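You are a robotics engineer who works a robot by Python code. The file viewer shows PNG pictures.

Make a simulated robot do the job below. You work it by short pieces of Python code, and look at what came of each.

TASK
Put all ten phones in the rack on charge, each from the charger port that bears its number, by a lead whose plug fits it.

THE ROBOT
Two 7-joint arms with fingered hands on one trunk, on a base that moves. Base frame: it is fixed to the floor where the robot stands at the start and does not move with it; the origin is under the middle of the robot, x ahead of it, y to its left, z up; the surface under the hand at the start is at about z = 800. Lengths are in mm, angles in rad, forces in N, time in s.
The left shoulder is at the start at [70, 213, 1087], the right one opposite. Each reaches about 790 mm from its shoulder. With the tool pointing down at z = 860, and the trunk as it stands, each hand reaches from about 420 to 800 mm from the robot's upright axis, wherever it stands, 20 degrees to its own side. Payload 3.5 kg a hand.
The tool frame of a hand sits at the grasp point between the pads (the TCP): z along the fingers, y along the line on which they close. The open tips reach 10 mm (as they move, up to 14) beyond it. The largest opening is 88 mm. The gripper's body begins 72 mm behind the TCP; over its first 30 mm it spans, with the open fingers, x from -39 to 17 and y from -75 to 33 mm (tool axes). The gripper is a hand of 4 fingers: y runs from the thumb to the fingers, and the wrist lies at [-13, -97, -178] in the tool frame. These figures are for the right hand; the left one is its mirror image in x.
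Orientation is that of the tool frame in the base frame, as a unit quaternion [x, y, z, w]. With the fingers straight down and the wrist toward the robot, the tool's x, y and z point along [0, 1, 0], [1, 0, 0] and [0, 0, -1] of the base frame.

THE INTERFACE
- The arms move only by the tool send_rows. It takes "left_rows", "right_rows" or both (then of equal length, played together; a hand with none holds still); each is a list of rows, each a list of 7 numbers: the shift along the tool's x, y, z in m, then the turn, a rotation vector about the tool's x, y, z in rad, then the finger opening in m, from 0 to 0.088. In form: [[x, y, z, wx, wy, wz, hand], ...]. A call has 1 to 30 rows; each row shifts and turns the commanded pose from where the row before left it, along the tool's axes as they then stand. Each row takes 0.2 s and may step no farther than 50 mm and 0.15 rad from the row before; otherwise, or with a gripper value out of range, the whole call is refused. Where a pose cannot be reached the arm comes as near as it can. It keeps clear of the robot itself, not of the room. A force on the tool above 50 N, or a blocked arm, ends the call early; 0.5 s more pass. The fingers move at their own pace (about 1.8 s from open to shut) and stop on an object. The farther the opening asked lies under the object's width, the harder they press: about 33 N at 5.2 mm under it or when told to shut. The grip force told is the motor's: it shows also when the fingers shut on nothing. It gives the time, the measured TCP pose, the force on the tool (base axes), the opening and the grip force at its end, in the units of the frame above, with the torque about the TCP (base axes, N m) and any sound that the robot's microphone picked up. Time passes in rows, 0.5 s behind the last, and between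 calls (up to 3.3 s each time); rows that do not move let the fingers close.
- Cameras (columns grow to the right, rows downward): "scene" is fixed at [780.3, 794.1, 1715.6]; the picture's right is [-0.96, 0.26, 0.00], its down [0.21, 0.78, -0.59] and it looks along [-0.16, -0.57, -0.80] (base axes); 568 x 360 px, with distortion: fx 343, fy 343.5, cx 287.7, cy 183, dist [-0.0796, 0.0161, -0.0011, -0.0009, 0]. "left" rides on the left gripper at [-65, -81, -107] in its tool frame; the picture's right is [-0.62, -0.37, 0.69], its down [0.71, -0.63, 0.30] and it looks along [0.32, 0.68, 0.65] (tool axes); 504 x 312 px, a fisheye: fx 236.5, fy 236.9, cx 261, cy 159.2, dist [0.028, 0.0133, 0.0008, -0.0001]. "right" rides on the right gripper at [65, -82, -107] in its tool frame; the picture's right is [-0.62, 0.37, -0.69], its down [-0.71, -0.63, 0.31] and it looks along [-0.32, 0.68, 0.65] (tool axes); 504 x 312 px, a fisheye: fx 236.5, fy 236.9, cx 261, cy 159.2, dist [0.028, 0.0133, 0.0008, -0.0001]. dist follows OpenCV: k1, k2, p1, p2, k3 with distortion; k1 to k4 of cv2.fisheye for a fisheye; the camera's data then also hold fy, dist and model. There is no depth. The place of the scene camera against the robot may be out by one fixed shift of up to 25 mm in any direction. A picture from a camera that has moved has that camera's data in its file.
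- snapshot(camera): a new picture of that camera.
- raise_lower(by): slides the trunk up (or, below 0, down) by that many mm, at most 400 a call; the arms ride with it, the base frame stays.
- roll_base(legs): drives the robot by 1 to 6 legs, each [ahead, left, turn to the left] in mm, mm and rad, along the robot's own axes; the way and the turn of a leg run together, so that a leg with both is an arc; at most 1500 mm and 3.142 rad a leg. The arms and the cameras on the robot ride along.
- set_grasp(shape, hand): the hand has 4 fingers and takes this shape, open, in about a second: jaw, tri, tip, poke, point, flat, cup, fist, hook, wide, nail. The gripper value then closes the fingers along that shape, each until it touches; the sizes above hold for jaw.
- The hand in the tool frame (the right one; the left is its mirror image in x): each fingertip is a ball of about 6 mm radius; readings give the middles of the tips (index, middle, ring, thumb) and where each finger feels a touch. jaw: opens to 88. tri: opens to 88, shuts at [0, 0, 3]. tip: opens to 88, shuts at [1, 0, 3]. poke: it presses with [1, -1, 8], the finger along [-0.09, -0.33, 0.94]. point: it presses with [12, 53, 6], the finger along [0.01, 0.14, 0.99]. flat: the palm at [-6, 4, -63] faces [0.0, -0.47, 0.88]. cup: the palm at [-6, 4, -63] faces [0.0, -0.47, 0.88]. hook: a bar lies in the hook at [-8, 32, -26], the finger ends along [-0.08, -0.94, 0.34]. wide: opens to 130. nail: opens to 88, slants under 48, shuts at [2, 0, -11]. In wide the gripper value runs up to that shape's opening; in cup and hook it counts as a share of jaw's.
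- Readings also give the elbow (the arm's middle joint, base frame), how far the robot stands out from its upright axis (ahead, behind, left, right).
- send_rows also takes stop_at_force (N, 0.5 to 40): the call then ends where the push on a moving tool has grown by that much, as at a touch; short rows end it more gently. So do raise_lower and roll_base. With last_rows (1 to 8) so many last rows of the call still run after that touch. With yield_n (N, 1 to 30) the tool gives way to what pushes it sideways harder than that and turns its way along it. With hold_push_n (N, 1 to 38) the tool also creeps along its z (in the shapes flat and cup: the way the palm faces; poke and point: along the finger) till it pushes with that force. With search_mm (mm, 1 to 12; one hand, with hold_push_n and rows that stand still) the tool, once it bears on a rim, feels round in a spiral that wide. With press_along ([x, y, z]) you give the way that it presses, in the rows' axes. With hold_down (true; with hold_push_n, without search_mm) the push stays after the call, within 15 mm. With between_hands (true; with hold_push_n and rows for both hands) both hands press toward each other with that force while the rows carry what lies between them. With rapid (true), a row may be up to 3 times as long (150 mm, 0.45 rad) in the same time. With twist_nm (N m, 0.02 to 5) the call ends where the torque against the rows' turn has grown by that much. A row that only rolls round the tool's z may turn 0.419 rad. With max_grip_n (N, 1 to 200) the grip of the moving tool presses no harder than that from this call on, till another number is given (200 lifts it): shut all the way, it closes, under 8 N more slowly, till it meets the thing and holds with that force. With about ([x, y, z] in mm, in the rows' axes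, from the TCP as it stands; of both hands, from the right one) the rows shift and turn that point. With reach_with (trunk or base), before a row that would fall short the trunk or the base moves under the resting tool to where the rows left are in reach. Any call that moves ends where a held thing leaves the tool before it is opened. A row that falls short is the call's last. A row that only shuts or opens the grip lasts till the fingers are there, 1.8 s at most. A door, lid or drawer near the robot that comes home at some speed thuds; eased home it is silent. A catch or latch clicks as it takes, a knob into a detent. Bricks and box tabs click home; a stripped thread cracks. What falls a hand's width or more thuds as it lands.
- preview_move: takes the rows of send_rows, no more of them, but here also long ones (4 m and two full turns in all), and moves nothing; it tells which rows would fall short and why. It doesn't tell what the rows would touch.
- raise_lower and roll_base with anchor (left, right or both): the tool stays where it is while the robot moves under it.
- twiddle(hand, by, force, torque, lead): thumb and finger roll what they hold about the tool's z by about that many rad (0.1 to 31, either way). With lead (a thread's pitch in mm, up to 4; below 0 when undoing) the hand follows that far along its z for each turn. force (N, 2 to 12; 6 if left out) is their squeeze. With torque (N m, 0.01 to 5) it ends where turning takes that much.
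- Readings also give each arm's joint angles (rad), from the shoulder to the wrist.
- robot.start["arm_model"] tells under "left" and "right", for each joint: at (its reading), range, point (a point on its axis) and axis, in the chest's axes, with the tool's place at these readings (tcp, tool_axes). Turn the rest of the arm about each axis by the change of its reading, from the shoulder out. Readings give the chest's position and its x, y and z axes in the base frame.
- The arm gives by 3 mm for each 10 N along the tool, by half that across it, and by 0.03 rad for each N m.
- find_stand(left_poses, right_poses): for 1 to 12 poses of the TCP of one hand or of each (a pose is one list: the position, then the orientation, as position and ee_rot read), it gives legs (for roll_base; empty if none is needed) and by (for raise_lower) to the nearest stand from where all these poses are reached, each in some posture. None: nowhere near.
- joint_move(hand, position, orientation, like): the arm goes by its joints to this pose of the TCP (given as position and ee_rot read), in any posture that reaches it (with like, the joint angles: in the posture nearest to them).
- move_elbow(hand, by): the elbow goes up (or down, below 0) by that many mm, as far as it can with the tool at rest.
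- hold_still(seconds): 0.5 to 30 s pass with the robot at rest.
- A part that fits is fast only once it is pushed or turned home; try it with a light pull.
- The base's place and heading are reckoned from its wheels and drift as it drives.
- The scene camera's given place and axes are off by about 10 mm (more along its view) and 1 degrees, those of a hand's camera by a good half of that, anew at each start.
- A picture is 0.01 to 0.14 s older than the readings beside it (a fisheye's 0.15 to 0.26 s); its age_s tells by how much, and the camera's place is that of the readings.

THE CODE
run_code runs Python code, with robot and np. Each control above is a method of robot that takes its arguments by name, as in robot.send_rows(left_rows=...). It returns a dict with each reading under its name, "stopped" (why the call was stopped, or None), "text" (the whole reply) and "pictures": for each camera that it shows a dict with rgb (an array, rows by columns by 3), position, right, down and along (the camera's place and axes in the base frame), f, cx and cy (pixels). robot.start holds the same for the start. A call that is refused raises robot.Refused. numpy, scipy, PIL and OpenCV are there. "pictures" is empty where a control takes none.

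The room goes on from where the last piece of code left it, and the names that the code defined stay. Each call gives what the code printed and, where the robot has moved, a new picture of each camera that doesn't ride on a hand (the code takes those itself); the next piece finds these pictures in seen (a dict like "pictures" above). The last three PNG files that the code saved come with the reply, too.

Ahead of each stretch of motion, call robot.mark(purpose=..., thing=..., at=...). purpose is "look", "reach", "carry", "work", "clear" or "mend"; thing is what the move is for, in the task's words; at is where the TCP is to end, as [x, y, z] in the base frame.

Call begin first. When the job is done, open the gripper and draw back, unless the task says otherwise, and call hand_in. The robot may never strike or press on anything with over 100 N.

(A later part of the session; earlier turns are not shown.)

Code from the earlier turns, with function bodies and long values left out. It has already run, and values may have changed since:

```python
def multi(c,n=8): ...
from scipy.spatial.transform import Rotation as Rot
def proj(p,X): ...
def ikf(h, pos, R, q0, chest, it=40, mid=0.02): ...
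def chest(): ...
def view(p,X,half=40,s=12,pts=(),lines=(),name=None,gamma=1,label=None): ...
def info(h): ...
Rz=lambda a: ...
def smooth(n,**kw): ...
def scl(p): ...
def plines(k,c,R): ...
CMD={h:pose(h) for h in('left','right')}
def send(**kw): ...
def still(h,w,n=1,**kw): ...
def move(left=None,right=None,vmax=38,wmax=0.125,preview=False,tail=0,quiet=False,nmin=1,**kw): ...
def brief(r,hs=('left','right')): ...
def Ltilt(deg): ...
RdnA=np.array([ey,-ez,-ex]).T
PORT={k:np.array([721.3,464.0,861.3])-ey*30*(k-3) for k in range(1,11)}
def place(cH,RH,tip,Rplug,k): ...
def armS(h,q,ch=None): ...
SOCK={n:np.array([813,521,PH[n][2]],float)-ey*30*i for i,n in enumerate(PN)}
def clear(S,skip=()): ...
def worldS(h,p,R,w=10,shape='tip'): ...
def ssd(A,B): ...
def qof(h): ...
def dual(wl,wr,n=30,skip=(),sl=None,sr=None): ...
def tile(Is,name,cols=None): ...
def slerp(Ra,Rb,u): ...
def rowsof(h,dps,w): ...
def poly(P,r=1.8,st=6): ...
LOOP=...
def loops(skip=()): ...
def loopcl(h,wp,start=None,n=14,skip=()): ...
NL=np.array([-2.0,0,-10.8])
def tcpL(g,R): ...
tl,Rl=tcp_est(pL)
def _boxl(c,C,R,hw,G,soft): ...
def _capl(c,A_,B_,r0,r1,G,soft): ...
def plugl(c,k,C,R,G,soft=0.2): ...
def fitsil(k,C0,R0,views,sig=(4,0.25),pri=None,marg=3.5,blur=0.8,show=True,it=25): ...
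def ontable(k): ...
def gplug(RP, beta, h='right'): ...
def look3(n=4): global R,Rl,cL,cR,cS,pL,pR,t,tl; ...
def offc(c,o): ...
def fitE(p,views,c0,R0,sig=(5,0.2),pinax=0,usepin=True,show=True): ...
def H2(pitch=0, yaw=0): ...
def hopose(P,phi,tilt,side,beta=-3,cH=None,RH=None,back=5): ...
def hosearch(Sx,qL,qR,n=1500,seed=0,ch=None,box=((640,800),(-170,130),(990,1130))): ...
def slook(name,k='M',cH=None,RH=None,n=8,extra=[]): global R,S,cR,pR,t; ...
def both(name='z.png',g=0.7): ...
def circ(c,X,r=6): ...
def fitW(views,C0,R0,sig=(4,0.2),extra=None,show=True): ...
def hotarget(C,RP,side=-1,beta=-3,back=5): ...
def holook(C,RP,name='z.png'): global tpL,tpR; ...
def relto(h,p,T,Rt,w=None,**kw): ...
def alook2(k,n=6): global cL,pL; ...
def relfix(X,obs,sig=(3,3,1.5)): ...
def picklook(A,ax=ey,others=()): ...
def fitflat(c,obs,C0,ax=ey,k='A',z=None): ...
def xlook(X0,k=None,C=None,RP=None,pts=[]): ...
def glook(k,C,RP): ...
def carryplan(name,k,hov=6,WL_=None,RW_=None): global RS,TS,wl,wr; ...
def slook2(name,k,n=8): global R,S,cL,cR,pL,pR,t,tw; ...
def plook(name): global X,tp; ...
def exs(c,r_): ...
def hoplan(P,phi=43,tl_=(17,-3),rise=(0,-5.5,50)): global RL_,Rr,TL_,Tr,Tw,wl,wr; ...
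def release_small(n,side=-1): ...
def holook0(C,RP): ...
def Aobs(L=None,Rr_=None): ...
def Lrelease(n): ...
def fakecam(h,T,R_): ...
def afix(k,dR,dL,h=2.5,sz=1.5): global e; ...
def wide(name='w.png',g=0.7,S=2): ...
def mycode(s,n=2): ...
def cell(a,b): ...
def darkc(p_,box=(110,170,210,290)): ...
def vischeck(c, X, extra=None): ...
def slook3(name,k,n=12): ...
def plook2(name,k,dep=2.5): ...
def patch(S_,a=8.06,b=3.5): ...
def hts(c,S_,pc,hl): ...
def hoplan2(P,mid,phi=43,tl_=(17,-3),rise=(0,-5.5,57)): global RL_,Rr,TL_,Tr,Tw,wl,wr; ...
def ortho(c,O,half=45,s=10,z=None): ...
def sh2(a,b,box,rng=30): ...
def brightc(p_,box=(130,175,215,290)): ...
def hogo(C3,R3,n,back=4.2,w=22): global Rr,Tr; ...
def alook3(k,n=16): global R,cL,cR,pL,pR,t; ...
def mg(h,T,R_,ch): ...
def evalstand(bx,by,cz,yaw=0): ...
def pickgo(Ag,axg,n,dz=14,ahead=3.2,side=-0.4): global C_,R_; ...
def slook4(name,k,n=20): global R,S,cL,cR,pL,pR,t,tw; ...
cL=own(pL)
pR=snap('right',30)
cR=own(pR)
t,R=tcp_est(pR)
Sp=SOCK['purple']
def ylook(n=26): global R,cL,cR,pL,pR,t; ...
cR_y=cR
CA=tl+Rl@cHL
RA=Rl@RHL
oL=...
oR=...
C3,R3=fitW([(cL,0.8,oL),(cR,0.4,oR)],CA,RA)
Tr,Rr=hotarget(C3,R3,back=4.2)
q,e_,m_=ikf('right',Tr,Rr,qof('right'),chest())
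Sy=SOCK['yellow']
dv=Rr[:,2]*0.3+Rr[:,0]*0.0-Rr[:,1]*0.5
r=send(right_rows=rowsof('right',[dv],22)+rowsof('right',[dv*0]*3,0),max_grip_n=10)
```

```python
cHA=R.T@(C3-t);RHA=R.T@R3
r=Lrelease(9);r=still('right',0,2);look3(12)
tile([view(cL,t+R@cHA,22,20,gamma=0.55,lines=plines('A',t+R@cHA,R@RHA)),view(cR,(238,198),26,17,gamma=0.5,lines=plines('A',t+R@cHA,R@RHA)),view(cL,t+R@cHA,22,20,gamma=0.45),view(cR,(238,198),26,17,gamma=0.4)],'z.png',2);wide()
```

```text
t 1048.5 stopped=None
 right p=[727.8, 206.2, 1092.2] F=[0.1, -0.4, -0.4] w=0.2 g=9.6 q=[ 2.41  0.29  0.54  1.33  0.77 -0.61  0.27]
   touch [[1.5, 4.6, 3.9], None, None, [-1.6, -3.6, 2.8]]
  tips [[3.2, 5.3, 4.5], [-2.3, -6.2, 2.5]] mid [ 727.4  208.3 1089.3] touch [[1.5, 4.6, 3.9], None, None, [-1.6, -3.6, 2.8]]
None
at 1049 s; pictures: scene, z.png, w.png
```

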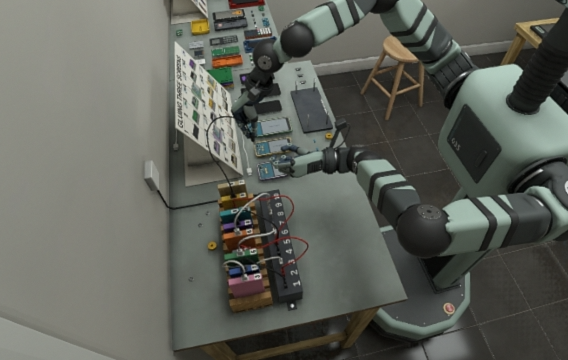

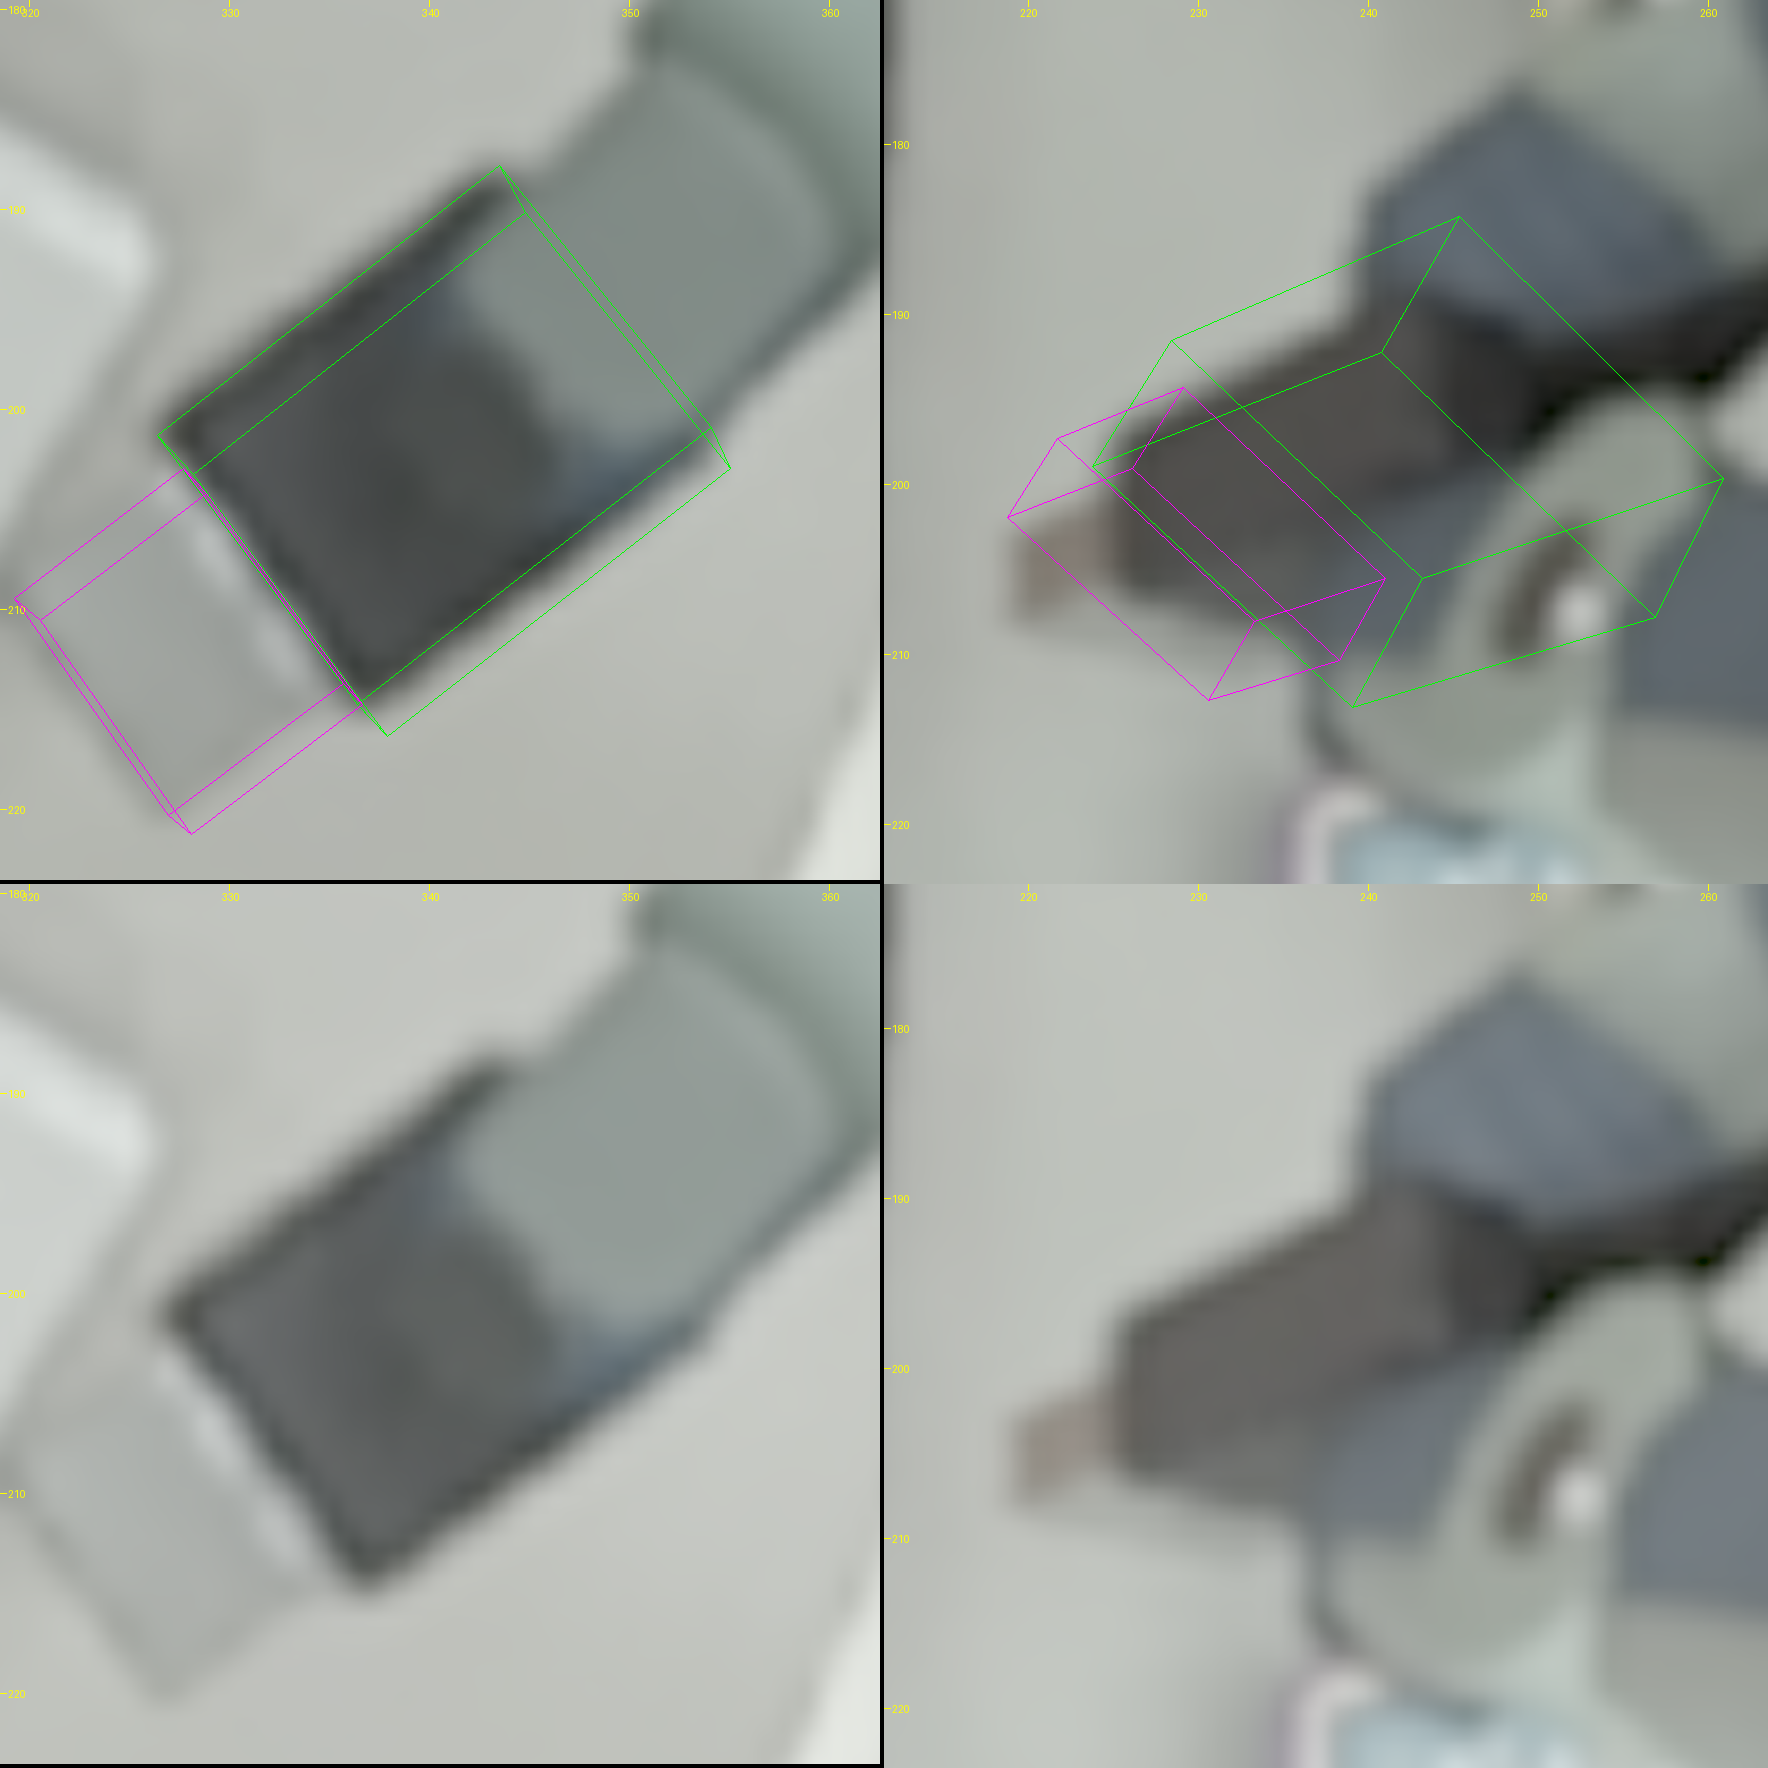

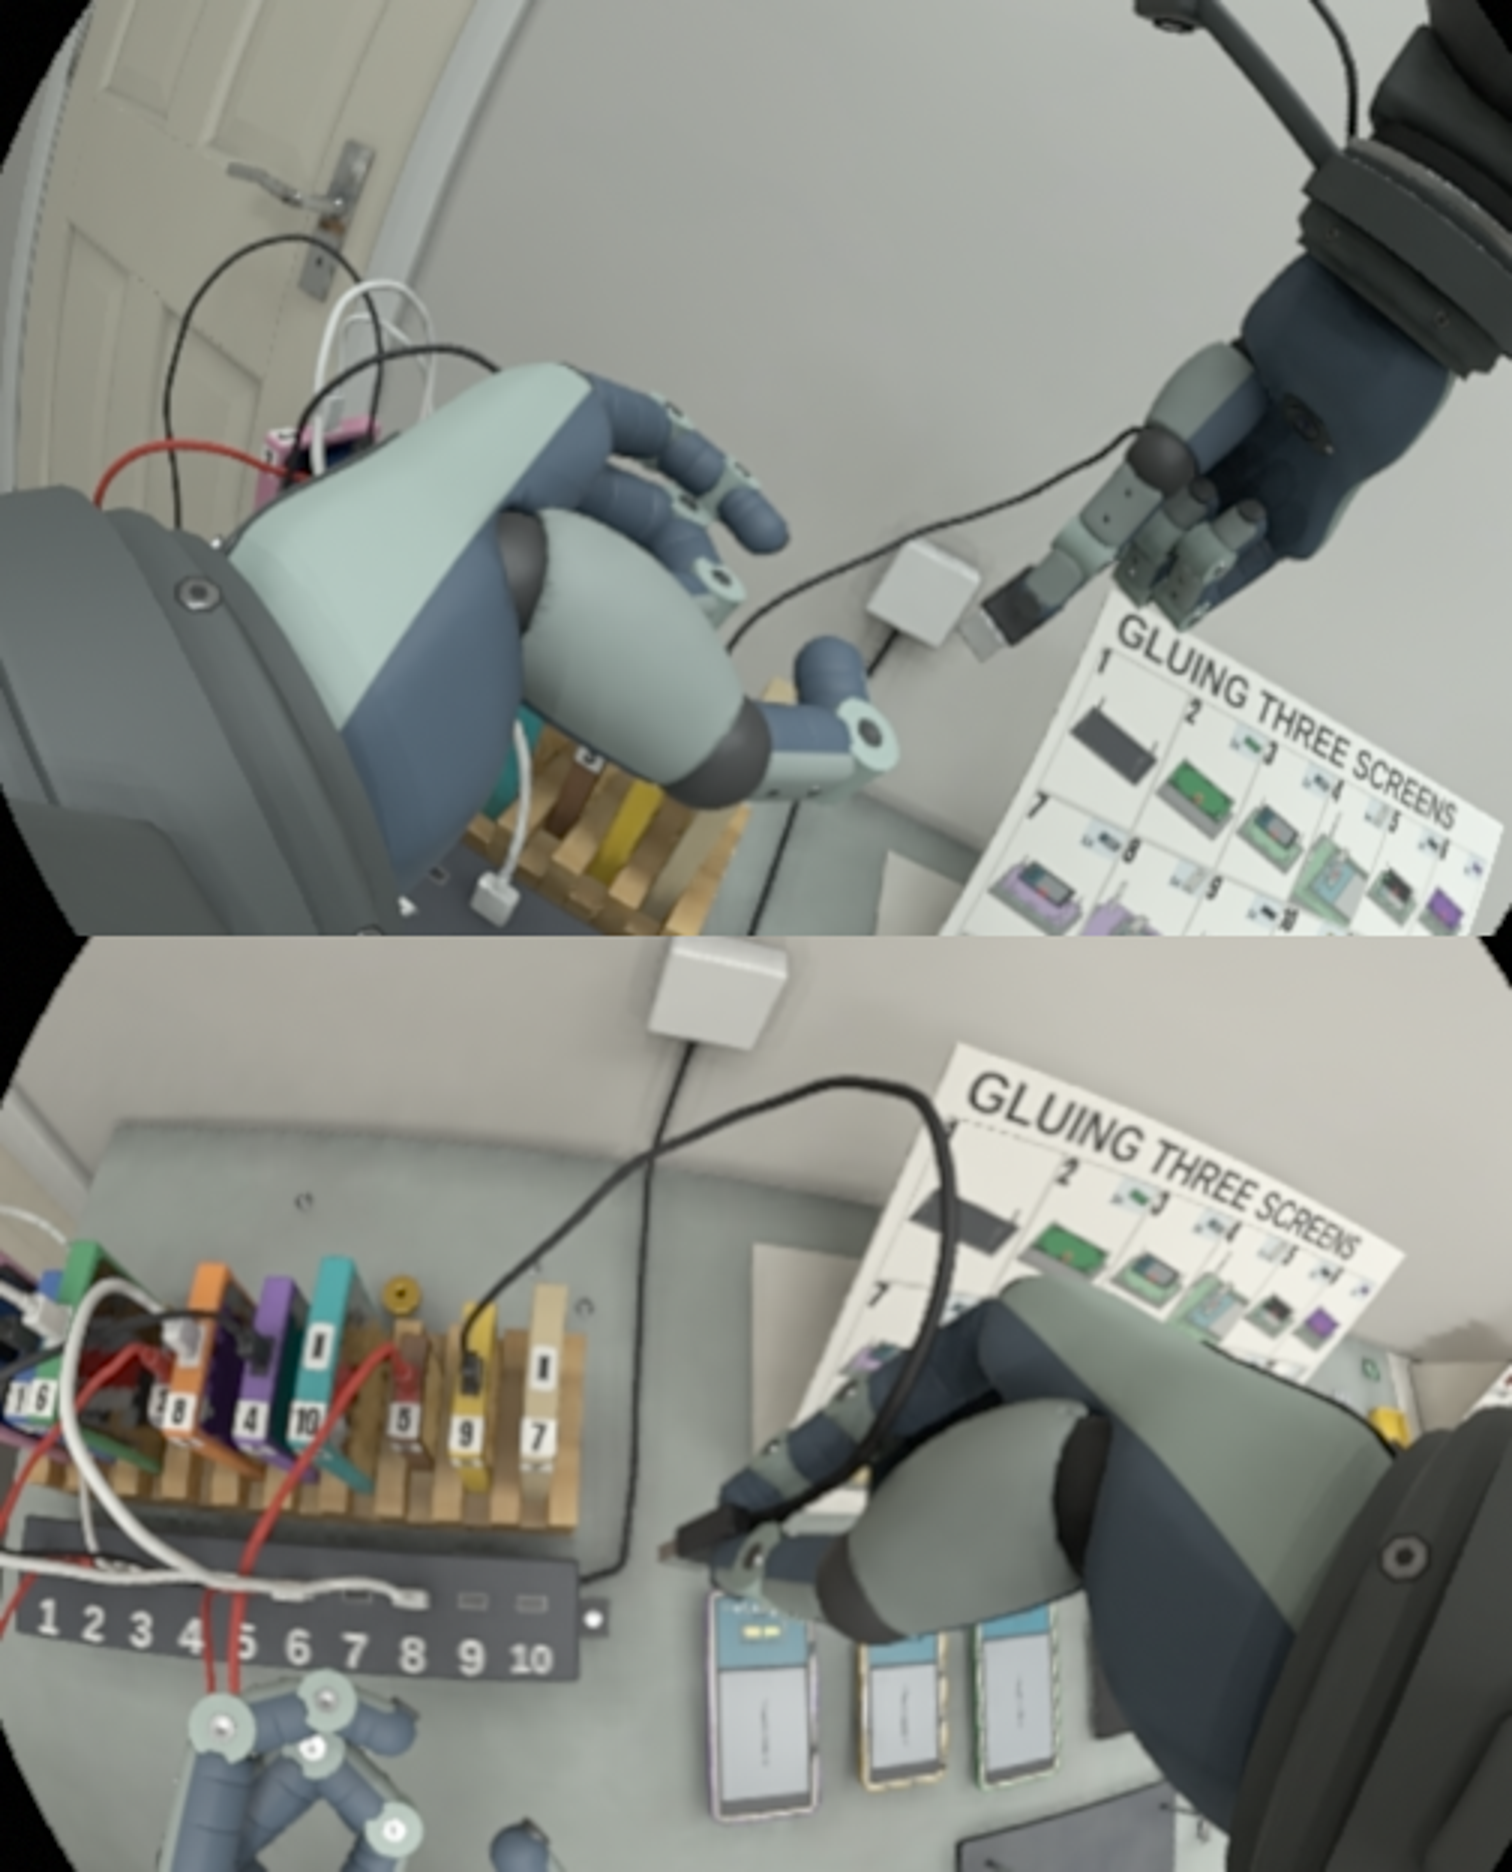

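```python
oR=Aobs({'+b-':(243.5,188.7),'+b+':(244.7,198),'+f-':(225,196.8),'+f+':(225,206.5),'+t+':(219,208.3),'+t-':(219,202.8)})+[((7.3,9.1,3.3),(-7.3,9.1,3.3),(232,208.2)),((6,18.5,2.25),(-6,18.5,2.25),(229,211))]
for kk in (('+f+','-f-','+t+','-t-','-b-','+b+'),('+f-','-f+','+t-','-t+','-b+','+b-')):
    oL=Aobs(dict(zip(kk,[(326.3,201),(336.8,215.3),(318.8,209),(326.7,220.7),(354.3,202),(343.3,187.3)])))
    res_=fitE(pR,[(cR,0.2,oR),(cL,1.0,oL)],cHA,RHA@Rot.from_rotvec([0,0.4,0]).as_matrix(),pinax=2,sig=(5,0.4),usepin=False)
    if kk[0]=='+f+': f1=res_
    else: f2=res_
tile([view(c_,X_,24,19,gamma=0.5,lines=plines('A',t+R@f[0],R@f[1])) for f in (f1,f2) for c_,X_ in ((cL,t+R@cHA),(cR,(238,200)))],'z.png',2)
```

```text
res [ 0.1 -0.2 -1.4  0.3  0.9 -0.1  0.2 -0.5 -0.1  0.   0.4 -0.4  0.  -0.9  0.8  0.4 -0.5 -0.7  0.1  0.2 -0.  -0.7 -1.2 -0.2  1.1  0.9] offs [ 0.  -0.  -1.7  0.5] 
 c [-0.  -2.2  6.4] axis [-0.06 -0.07  1.  ] wide [ 0.91 -0.42  0.02] pinch in plug [-0.6 -3.  -2. ]
res [-0.1 -0.3 -0.9  0.4  0.5  0.1  0.5 -0.1 -0.1  0.4 -0.1 -0.2  0.4 -0.2  0.  -0.4  0.3  0.  -0.3 -0.6  0.3 -0.2  0.1  0.4 -0.1  0.7] offs [ 0.  -0.  -1.5  0. ] 
 c [ 0.1 -1.6  6.8] axis [-0.05 -0.09  0.99] wide [ 0.87 -0.5   0.  ] pinch in plug [-0.5 -3.4 -1.2]
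at 1049 s; pictures: z.png
```

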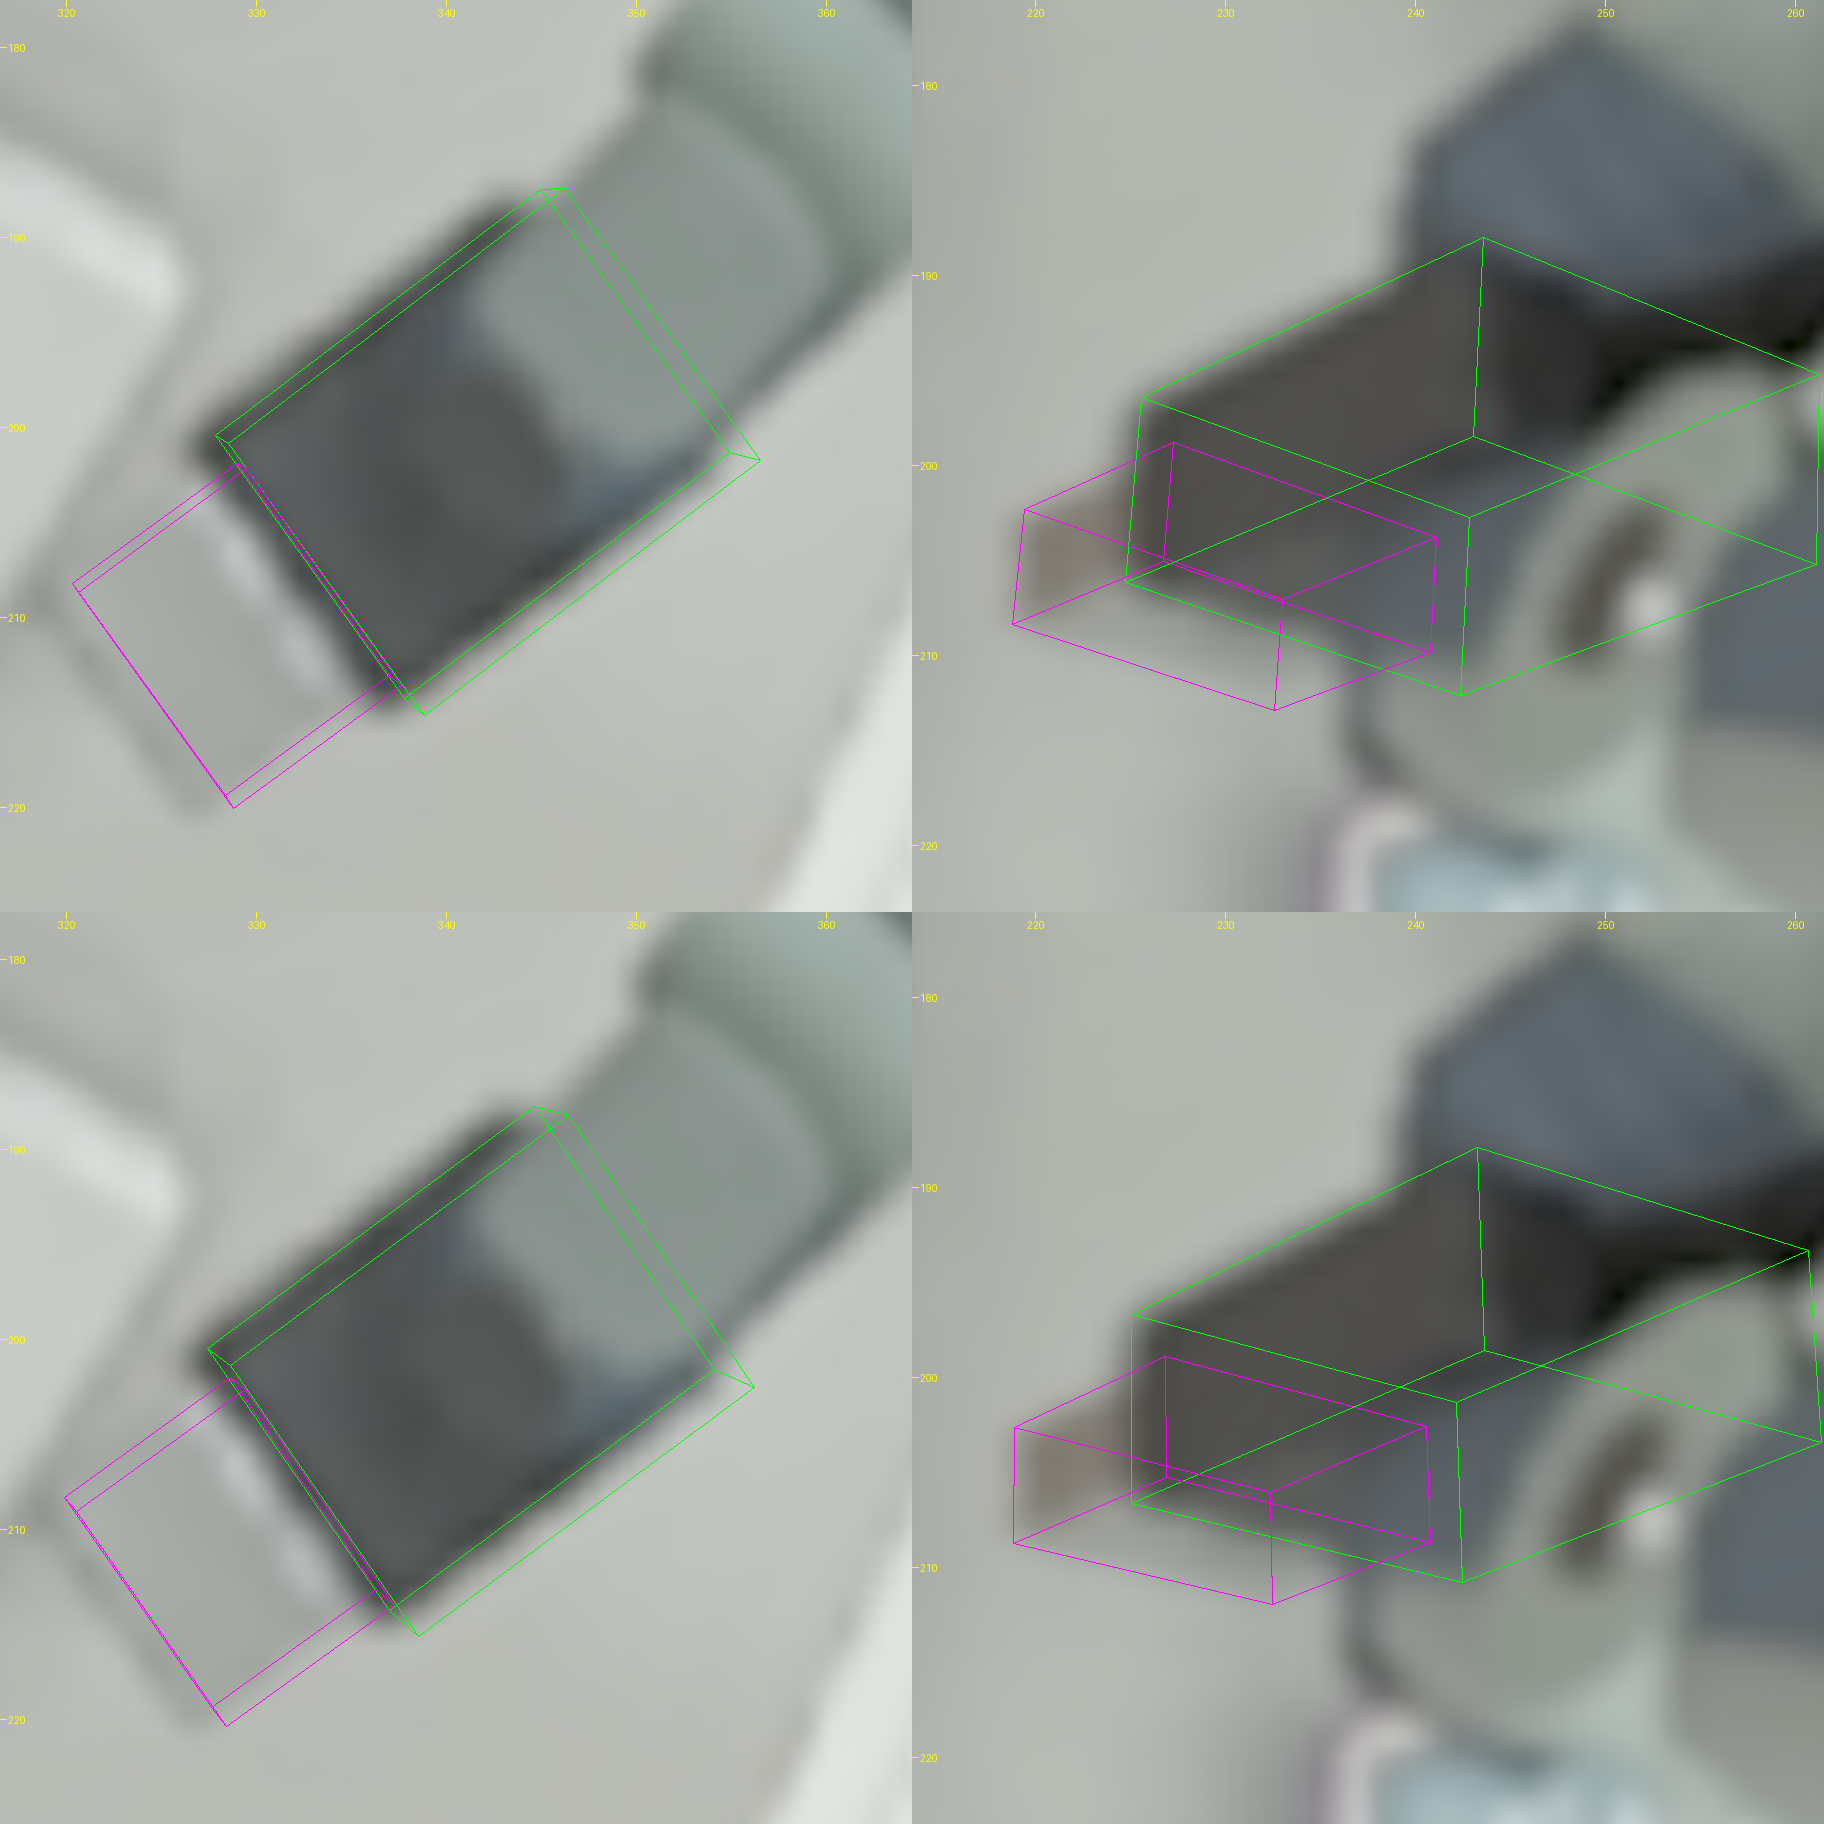

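```python
cHA,RHA=f2[0]+np.array([-0.2,0.3,0.3]),f2[1]
Th,Rh=place(cHA,RHA,PORT[9]+[0,0,7],RdnA,'A');print(Th,'\n',Rh,'\n',CMD['right'][1])
qh=ikf('right',Th,Rh,qof('right'),chest());print(qh);SR=np.vstack([worldS('right',Th,Rh,3),armS('right',qh[0])]);print(clear(SR),{k:round(ssd(SR,poly(v))) for k,v in LOOP.items()})
print('R cam',vischeck(fakecam('right',Th,Rh),PORT[9]+[0,0,3]),fakecam('right',Th,Rh)['position']-PORT[9])
A8=np.array([[*(PORT[8]+[0,dy_,dz_]),4.5] for dy_ in(-4,0,4) for dz_ in (5,10,15)])
for g_,yw,ti in [((600,418,862),10,50),((600,400,862),10,50),((590,390,860),15,50),((600,380,855),20,50),((590,370,860),25,55),((620,420,855),0,45),((630,430,855),-10,40),((610,400,850),5,50)]:
    R_=Rz(np.radians(yw))@Ltilt(ti);T_=tcpL(g_,R_);c=fakecam('left',T_,R_);q,e_,m_=ikf('left',T_,R_,qof('left'),chest());SL=np.vstack([worldS('left',T_,R_,25,'nail'),armS('left',q)])
    print(g_,yw,ti,vischeck(c,PORT[9]+[0,0,4],np.vstack([SR,A8])),(c['position']-PORT[9]).round(),round(ssd(SL,SR)),clear(SL),round(ssd(SL,loops())),round(e_,1),round(m_,2))
print(CMD['left'][0])
```

```text
[714.26 282.35 893.98] 
 [[ 0.53  0.84  0.11]
 [ 0.85 -0.53 -0.  ]
 [ 0.05  0.09 -0.99]] 
 [[ 0.65  0.75 -0.1 ]
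 [ 0.71 -0.56  0.42]
 [ 0.26 -0.35 -0.9 ]]
(array([ 2.01, -0.05,  0.61,  1.51,  0.94,  0.17,  0.53]), np.float64(1.3024463484486662e-13), np.float64(0.3498564811319713))
(np.float64(12.9), 'A8') {5: 9, 2: 63, 3: 121, 1: 146, 6: 53, 4: 64, 8: 18}
R cam ([2.6], 172, array([223., 209.])) [-50.47  98.45 134.98]
(600, 418, 862) 10 50 ([25.0, 14.4], 282, array([354.,  97.])) [-203.  162.  115.] 105 (np.float64(39.5), 'charger') 73 0.0 0.35
(600, 400, 862) 10 50 ([26.0, 14.1], 272, array([340.,  97.])) [-203.  144.  115.] 96 (np.float64(38.8), 'charger') 80 0.0 0.35
(590, 390, 860) 15 50 ([27.6, 14.2], 272, array([341.,  95.])) [-215.  126.  113.] 100 (np.float64(43.6), 'table') 90 0.0 0.35
(600, 380, 855) 20 50 ([28.4, 14.1], 255, array([349.,  99.])) [-206.  108.  108.] 89 (np.float64(38.6), 'table') 84 0.0 0.35
(590, 370, 860) 25 55 ([29.4, 14.3], 264, array([345., 112.])) [-221.   99.  110.] 95 (np.float64(44.4), 'table') 92 0.0 0.35
(620, 420, 855) 0 45 ([23.1, 14.4], 267, array([343.,  81.])) [-177.  169.  111.] 97 (np.float64(17.4), 'charger') 60 0.0 0.38
(630, 430, 855) -10 40 ([21.2, 13.8], 268, array([330.,  68.])) [-163.  183.  113.] 94 (np.float64(7.8), 'charger') 46 0.0 0.43
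(610, 400, 850) 5 50 ([25.2, 14.7], 263, array([335.,  88.])) [-190.  151.  103.] 100 (np.float64(25.8), 'charger') 72 0.0 0.35
[ 679.12  265.23 1072.82]
at 1049 s; pictures: none, as the robot has not moved
```

```python
cS=scl(multi('scene',10))
tile([view(cS,(265,220),48,10,gamma=0.7),view(cR,(85,190),80,6,gamma=0.7,lines=[([np.array(p,float) for p in LOOP[5]],(0,255,0)),([np.array(p,float) for p in LOOP[8]],(0,255,255))]),view(cL,(110,170),80,6,gamma=0.7,lines=[([np.array(p,float) for p in LOOP[5]],(0,255,0)),([np.array(p,float) for p in LOOP[8]],(0,255,255))]),view(cS,(265,220),48,10,gamma=0.7,lines=[([np.array(p,float) for p in LOOP[5]],(0,255,0)),([np.array(p,float) for p in LOOP[8]],(0,255,255))])],'z.png',2)
for dz in (0,-8,-16):
    SR=worldS('right',Th+[0,0,dz],Rh,3);print(dz,{k:round(ssd(SR,poly(v))) for k,v in LOOP.items()})
print(SR[-7:].round())
```

```text
0 {5: 9, 2: 63, 3: 121, 1: 146, 6: 53, 4: 64, 8: 18}
-8 {5: 4, 2: 64, 3: 116, 1: 144, 6: 52, 4: 64, 8: 18}
-16 {5: 0, 2: 66, 3: 111, 1: 142, 6: 50, 4: 64, 8: 18}
[[664. 386. 985.  19.]
 [640. 345. 991.  10.]
 [644. 352. 990.  10.]
 [648. 359. 989.  10.]
 [652. 366. 989.  10.]
 [656. 373. 988.  10.]
 [660. 380. 988.  10.]]
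at 1049 s; pictures: z.png
```

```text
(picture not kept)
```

```python
LOOP[5]=[(719,404,889),(713,402,912),(702,394,928),(676,381,958),(666,369,980),(668,358,995),(690,348,1006),(733,343,1006),(765,328,993),(803,313,976),(808,310,955)]
LOOP[8]=[(717,314,885),(718,314,903),(720,322,945),(723,343,992),(728,362,1030),(745,377,1055),(768,384,1061),(792,394,1050),(805,399,1025),(811,401,985)]
RLw=Rz(np.radians(28))@Ltilt(55);TLw=tcpL((592,362,860),RLw)
p0,R0=CMD['right'];pl0,Rl0=CMD['left'];print(pl0,(fakecam('left',TLw,RLw)['position']-PORT[9]).round())
wl=[(np.array([600,335,1050.]),slerp(Rl0,RLw,.3),24),(np.array([560,378,965.]),slerp(Rl0,RLw,.75),21),(TLw+[-10,6,30],RLw,19),(TLw,RLw,19)]
wr=[(np.array([722,222,1055.]),slerp(R0,Rh,.5),0),(np.array([710,255,985.]),slerp(R0,Rh,.95),0),(np.array([708,274,935.]),Rh,0),(Th+[-1.5,-1,10],Rh,0),(Th,Rh,0)]
dual(wl,wr);print(loopcl('right',wr,n=20),loopcl('left',wl))
tx=move(left=wl,right=wr,preview=True,nmin=18)
```

```text
[ 679.12  265.23 1072.82] [-219.   86.  110.]
mutual 59 at 0; dist [ 78. 104. 131. 158. 170. 180. 189. 183. 166. 155. 146.]
  left clear 44.4 ('table', 1.0) ikerr 0.0 margin 0.18 [1.74 0.01 0.62 1.97 0.2  1.22 0.71]
  right clear 13.4 ('A8', 1.0) ikerr 0.0 margin 0.28 [ 2.05 -0.12  0.5   1.53  0.85  0.12  0.6 ]
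[148, 142, 137, 132, 126, 121, 115, 107, 99, 92, 82, 72, 64, 55, 48, 38, 28, 19, 12, 5] [55, 58, 61, 66, 70, 65, 64, 71, 81, 81, 80, 79, 84, 93]
18 every row is in reach
left fingertips at the last pose, as now bent (base frame): [[611.0, 369.0, 861.0], [578.0, 386.0, 870.0], [570.0, 397.0, 863.0], [575.0, 353.0, 860.0]]
right fingertips at the last pose, as now bent (base frame): [[722.0, 280.0, 891.0], [704.0, 277.0, 942.0], [694.0, 266.0, 947.0], [707.0, 282.0, 891.0]]
at 1049 s; pictures: scene
```

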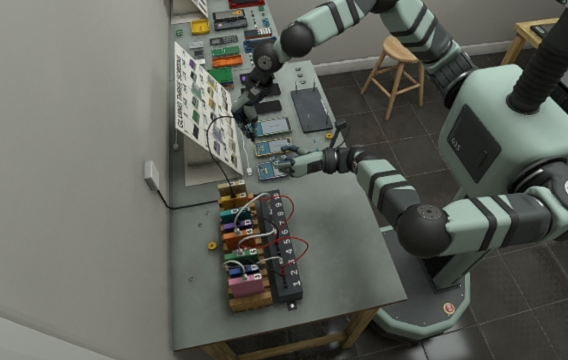

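```python
robot.mark(purpose='carry',thing='large plug of the lead for phone 9, to port 9',at=Th.round().tolist())
r=smooth(18,left=wl,right=wr,tail=4,max_grip_n=9);print(r.get('heard'));info('right')
alook3(9);look3(2);wide()
for c in (cR,cL): print(np.stack([proj(c,PORT[9]+e_)-proj(c,PORT[9]) for e_ in np.eye(3)],1))
```

```text
t 1054.2 stopped=None
 left p=[596.6, 353.8, 853.9] F=[-0.12, 0.0, -0.11] w=20.4 g=0.0 q=[1.73 0.03 0.64 1.97 0.2  1.23 0.67]
 right p=[715.7, 282.8, 894.3] F=[0.16, 0.18, -0.08] w=0.2 g=8.6 q=[ 2.06 -0.11  0.51  1.54  0.86  0.13  0.6 ]
   touch [[1.0, 3.8, 3.2], None, None, [-1.7, -4.6, 2.8]]
  err left [ 1.3 -1.3  1.7] [ 0.  -0.3  0. ]
  err right [1.4 0.4 0.3] [ 0.   0.1 -0.1]
None
  tips [[2.0, 6.3, 3.6], [-4.0, -8.2, 1.9]] mid [714.7 282.4 891.4] touch [[1.0, 3.8, 3.2], None, None, [-1.7, -4.6, 2.8]]
tip-port [ 1.6 -0.3  7. ]
[[-0.04 -1.12  0.8 ]
 [-1.32 -0.2  -0.33]]
[[-0.2  -0.87  0.28]
 [-0.47 -0.16 -0.8 ]]
at 1054 s; pictures: scene, z.png, w.png
```

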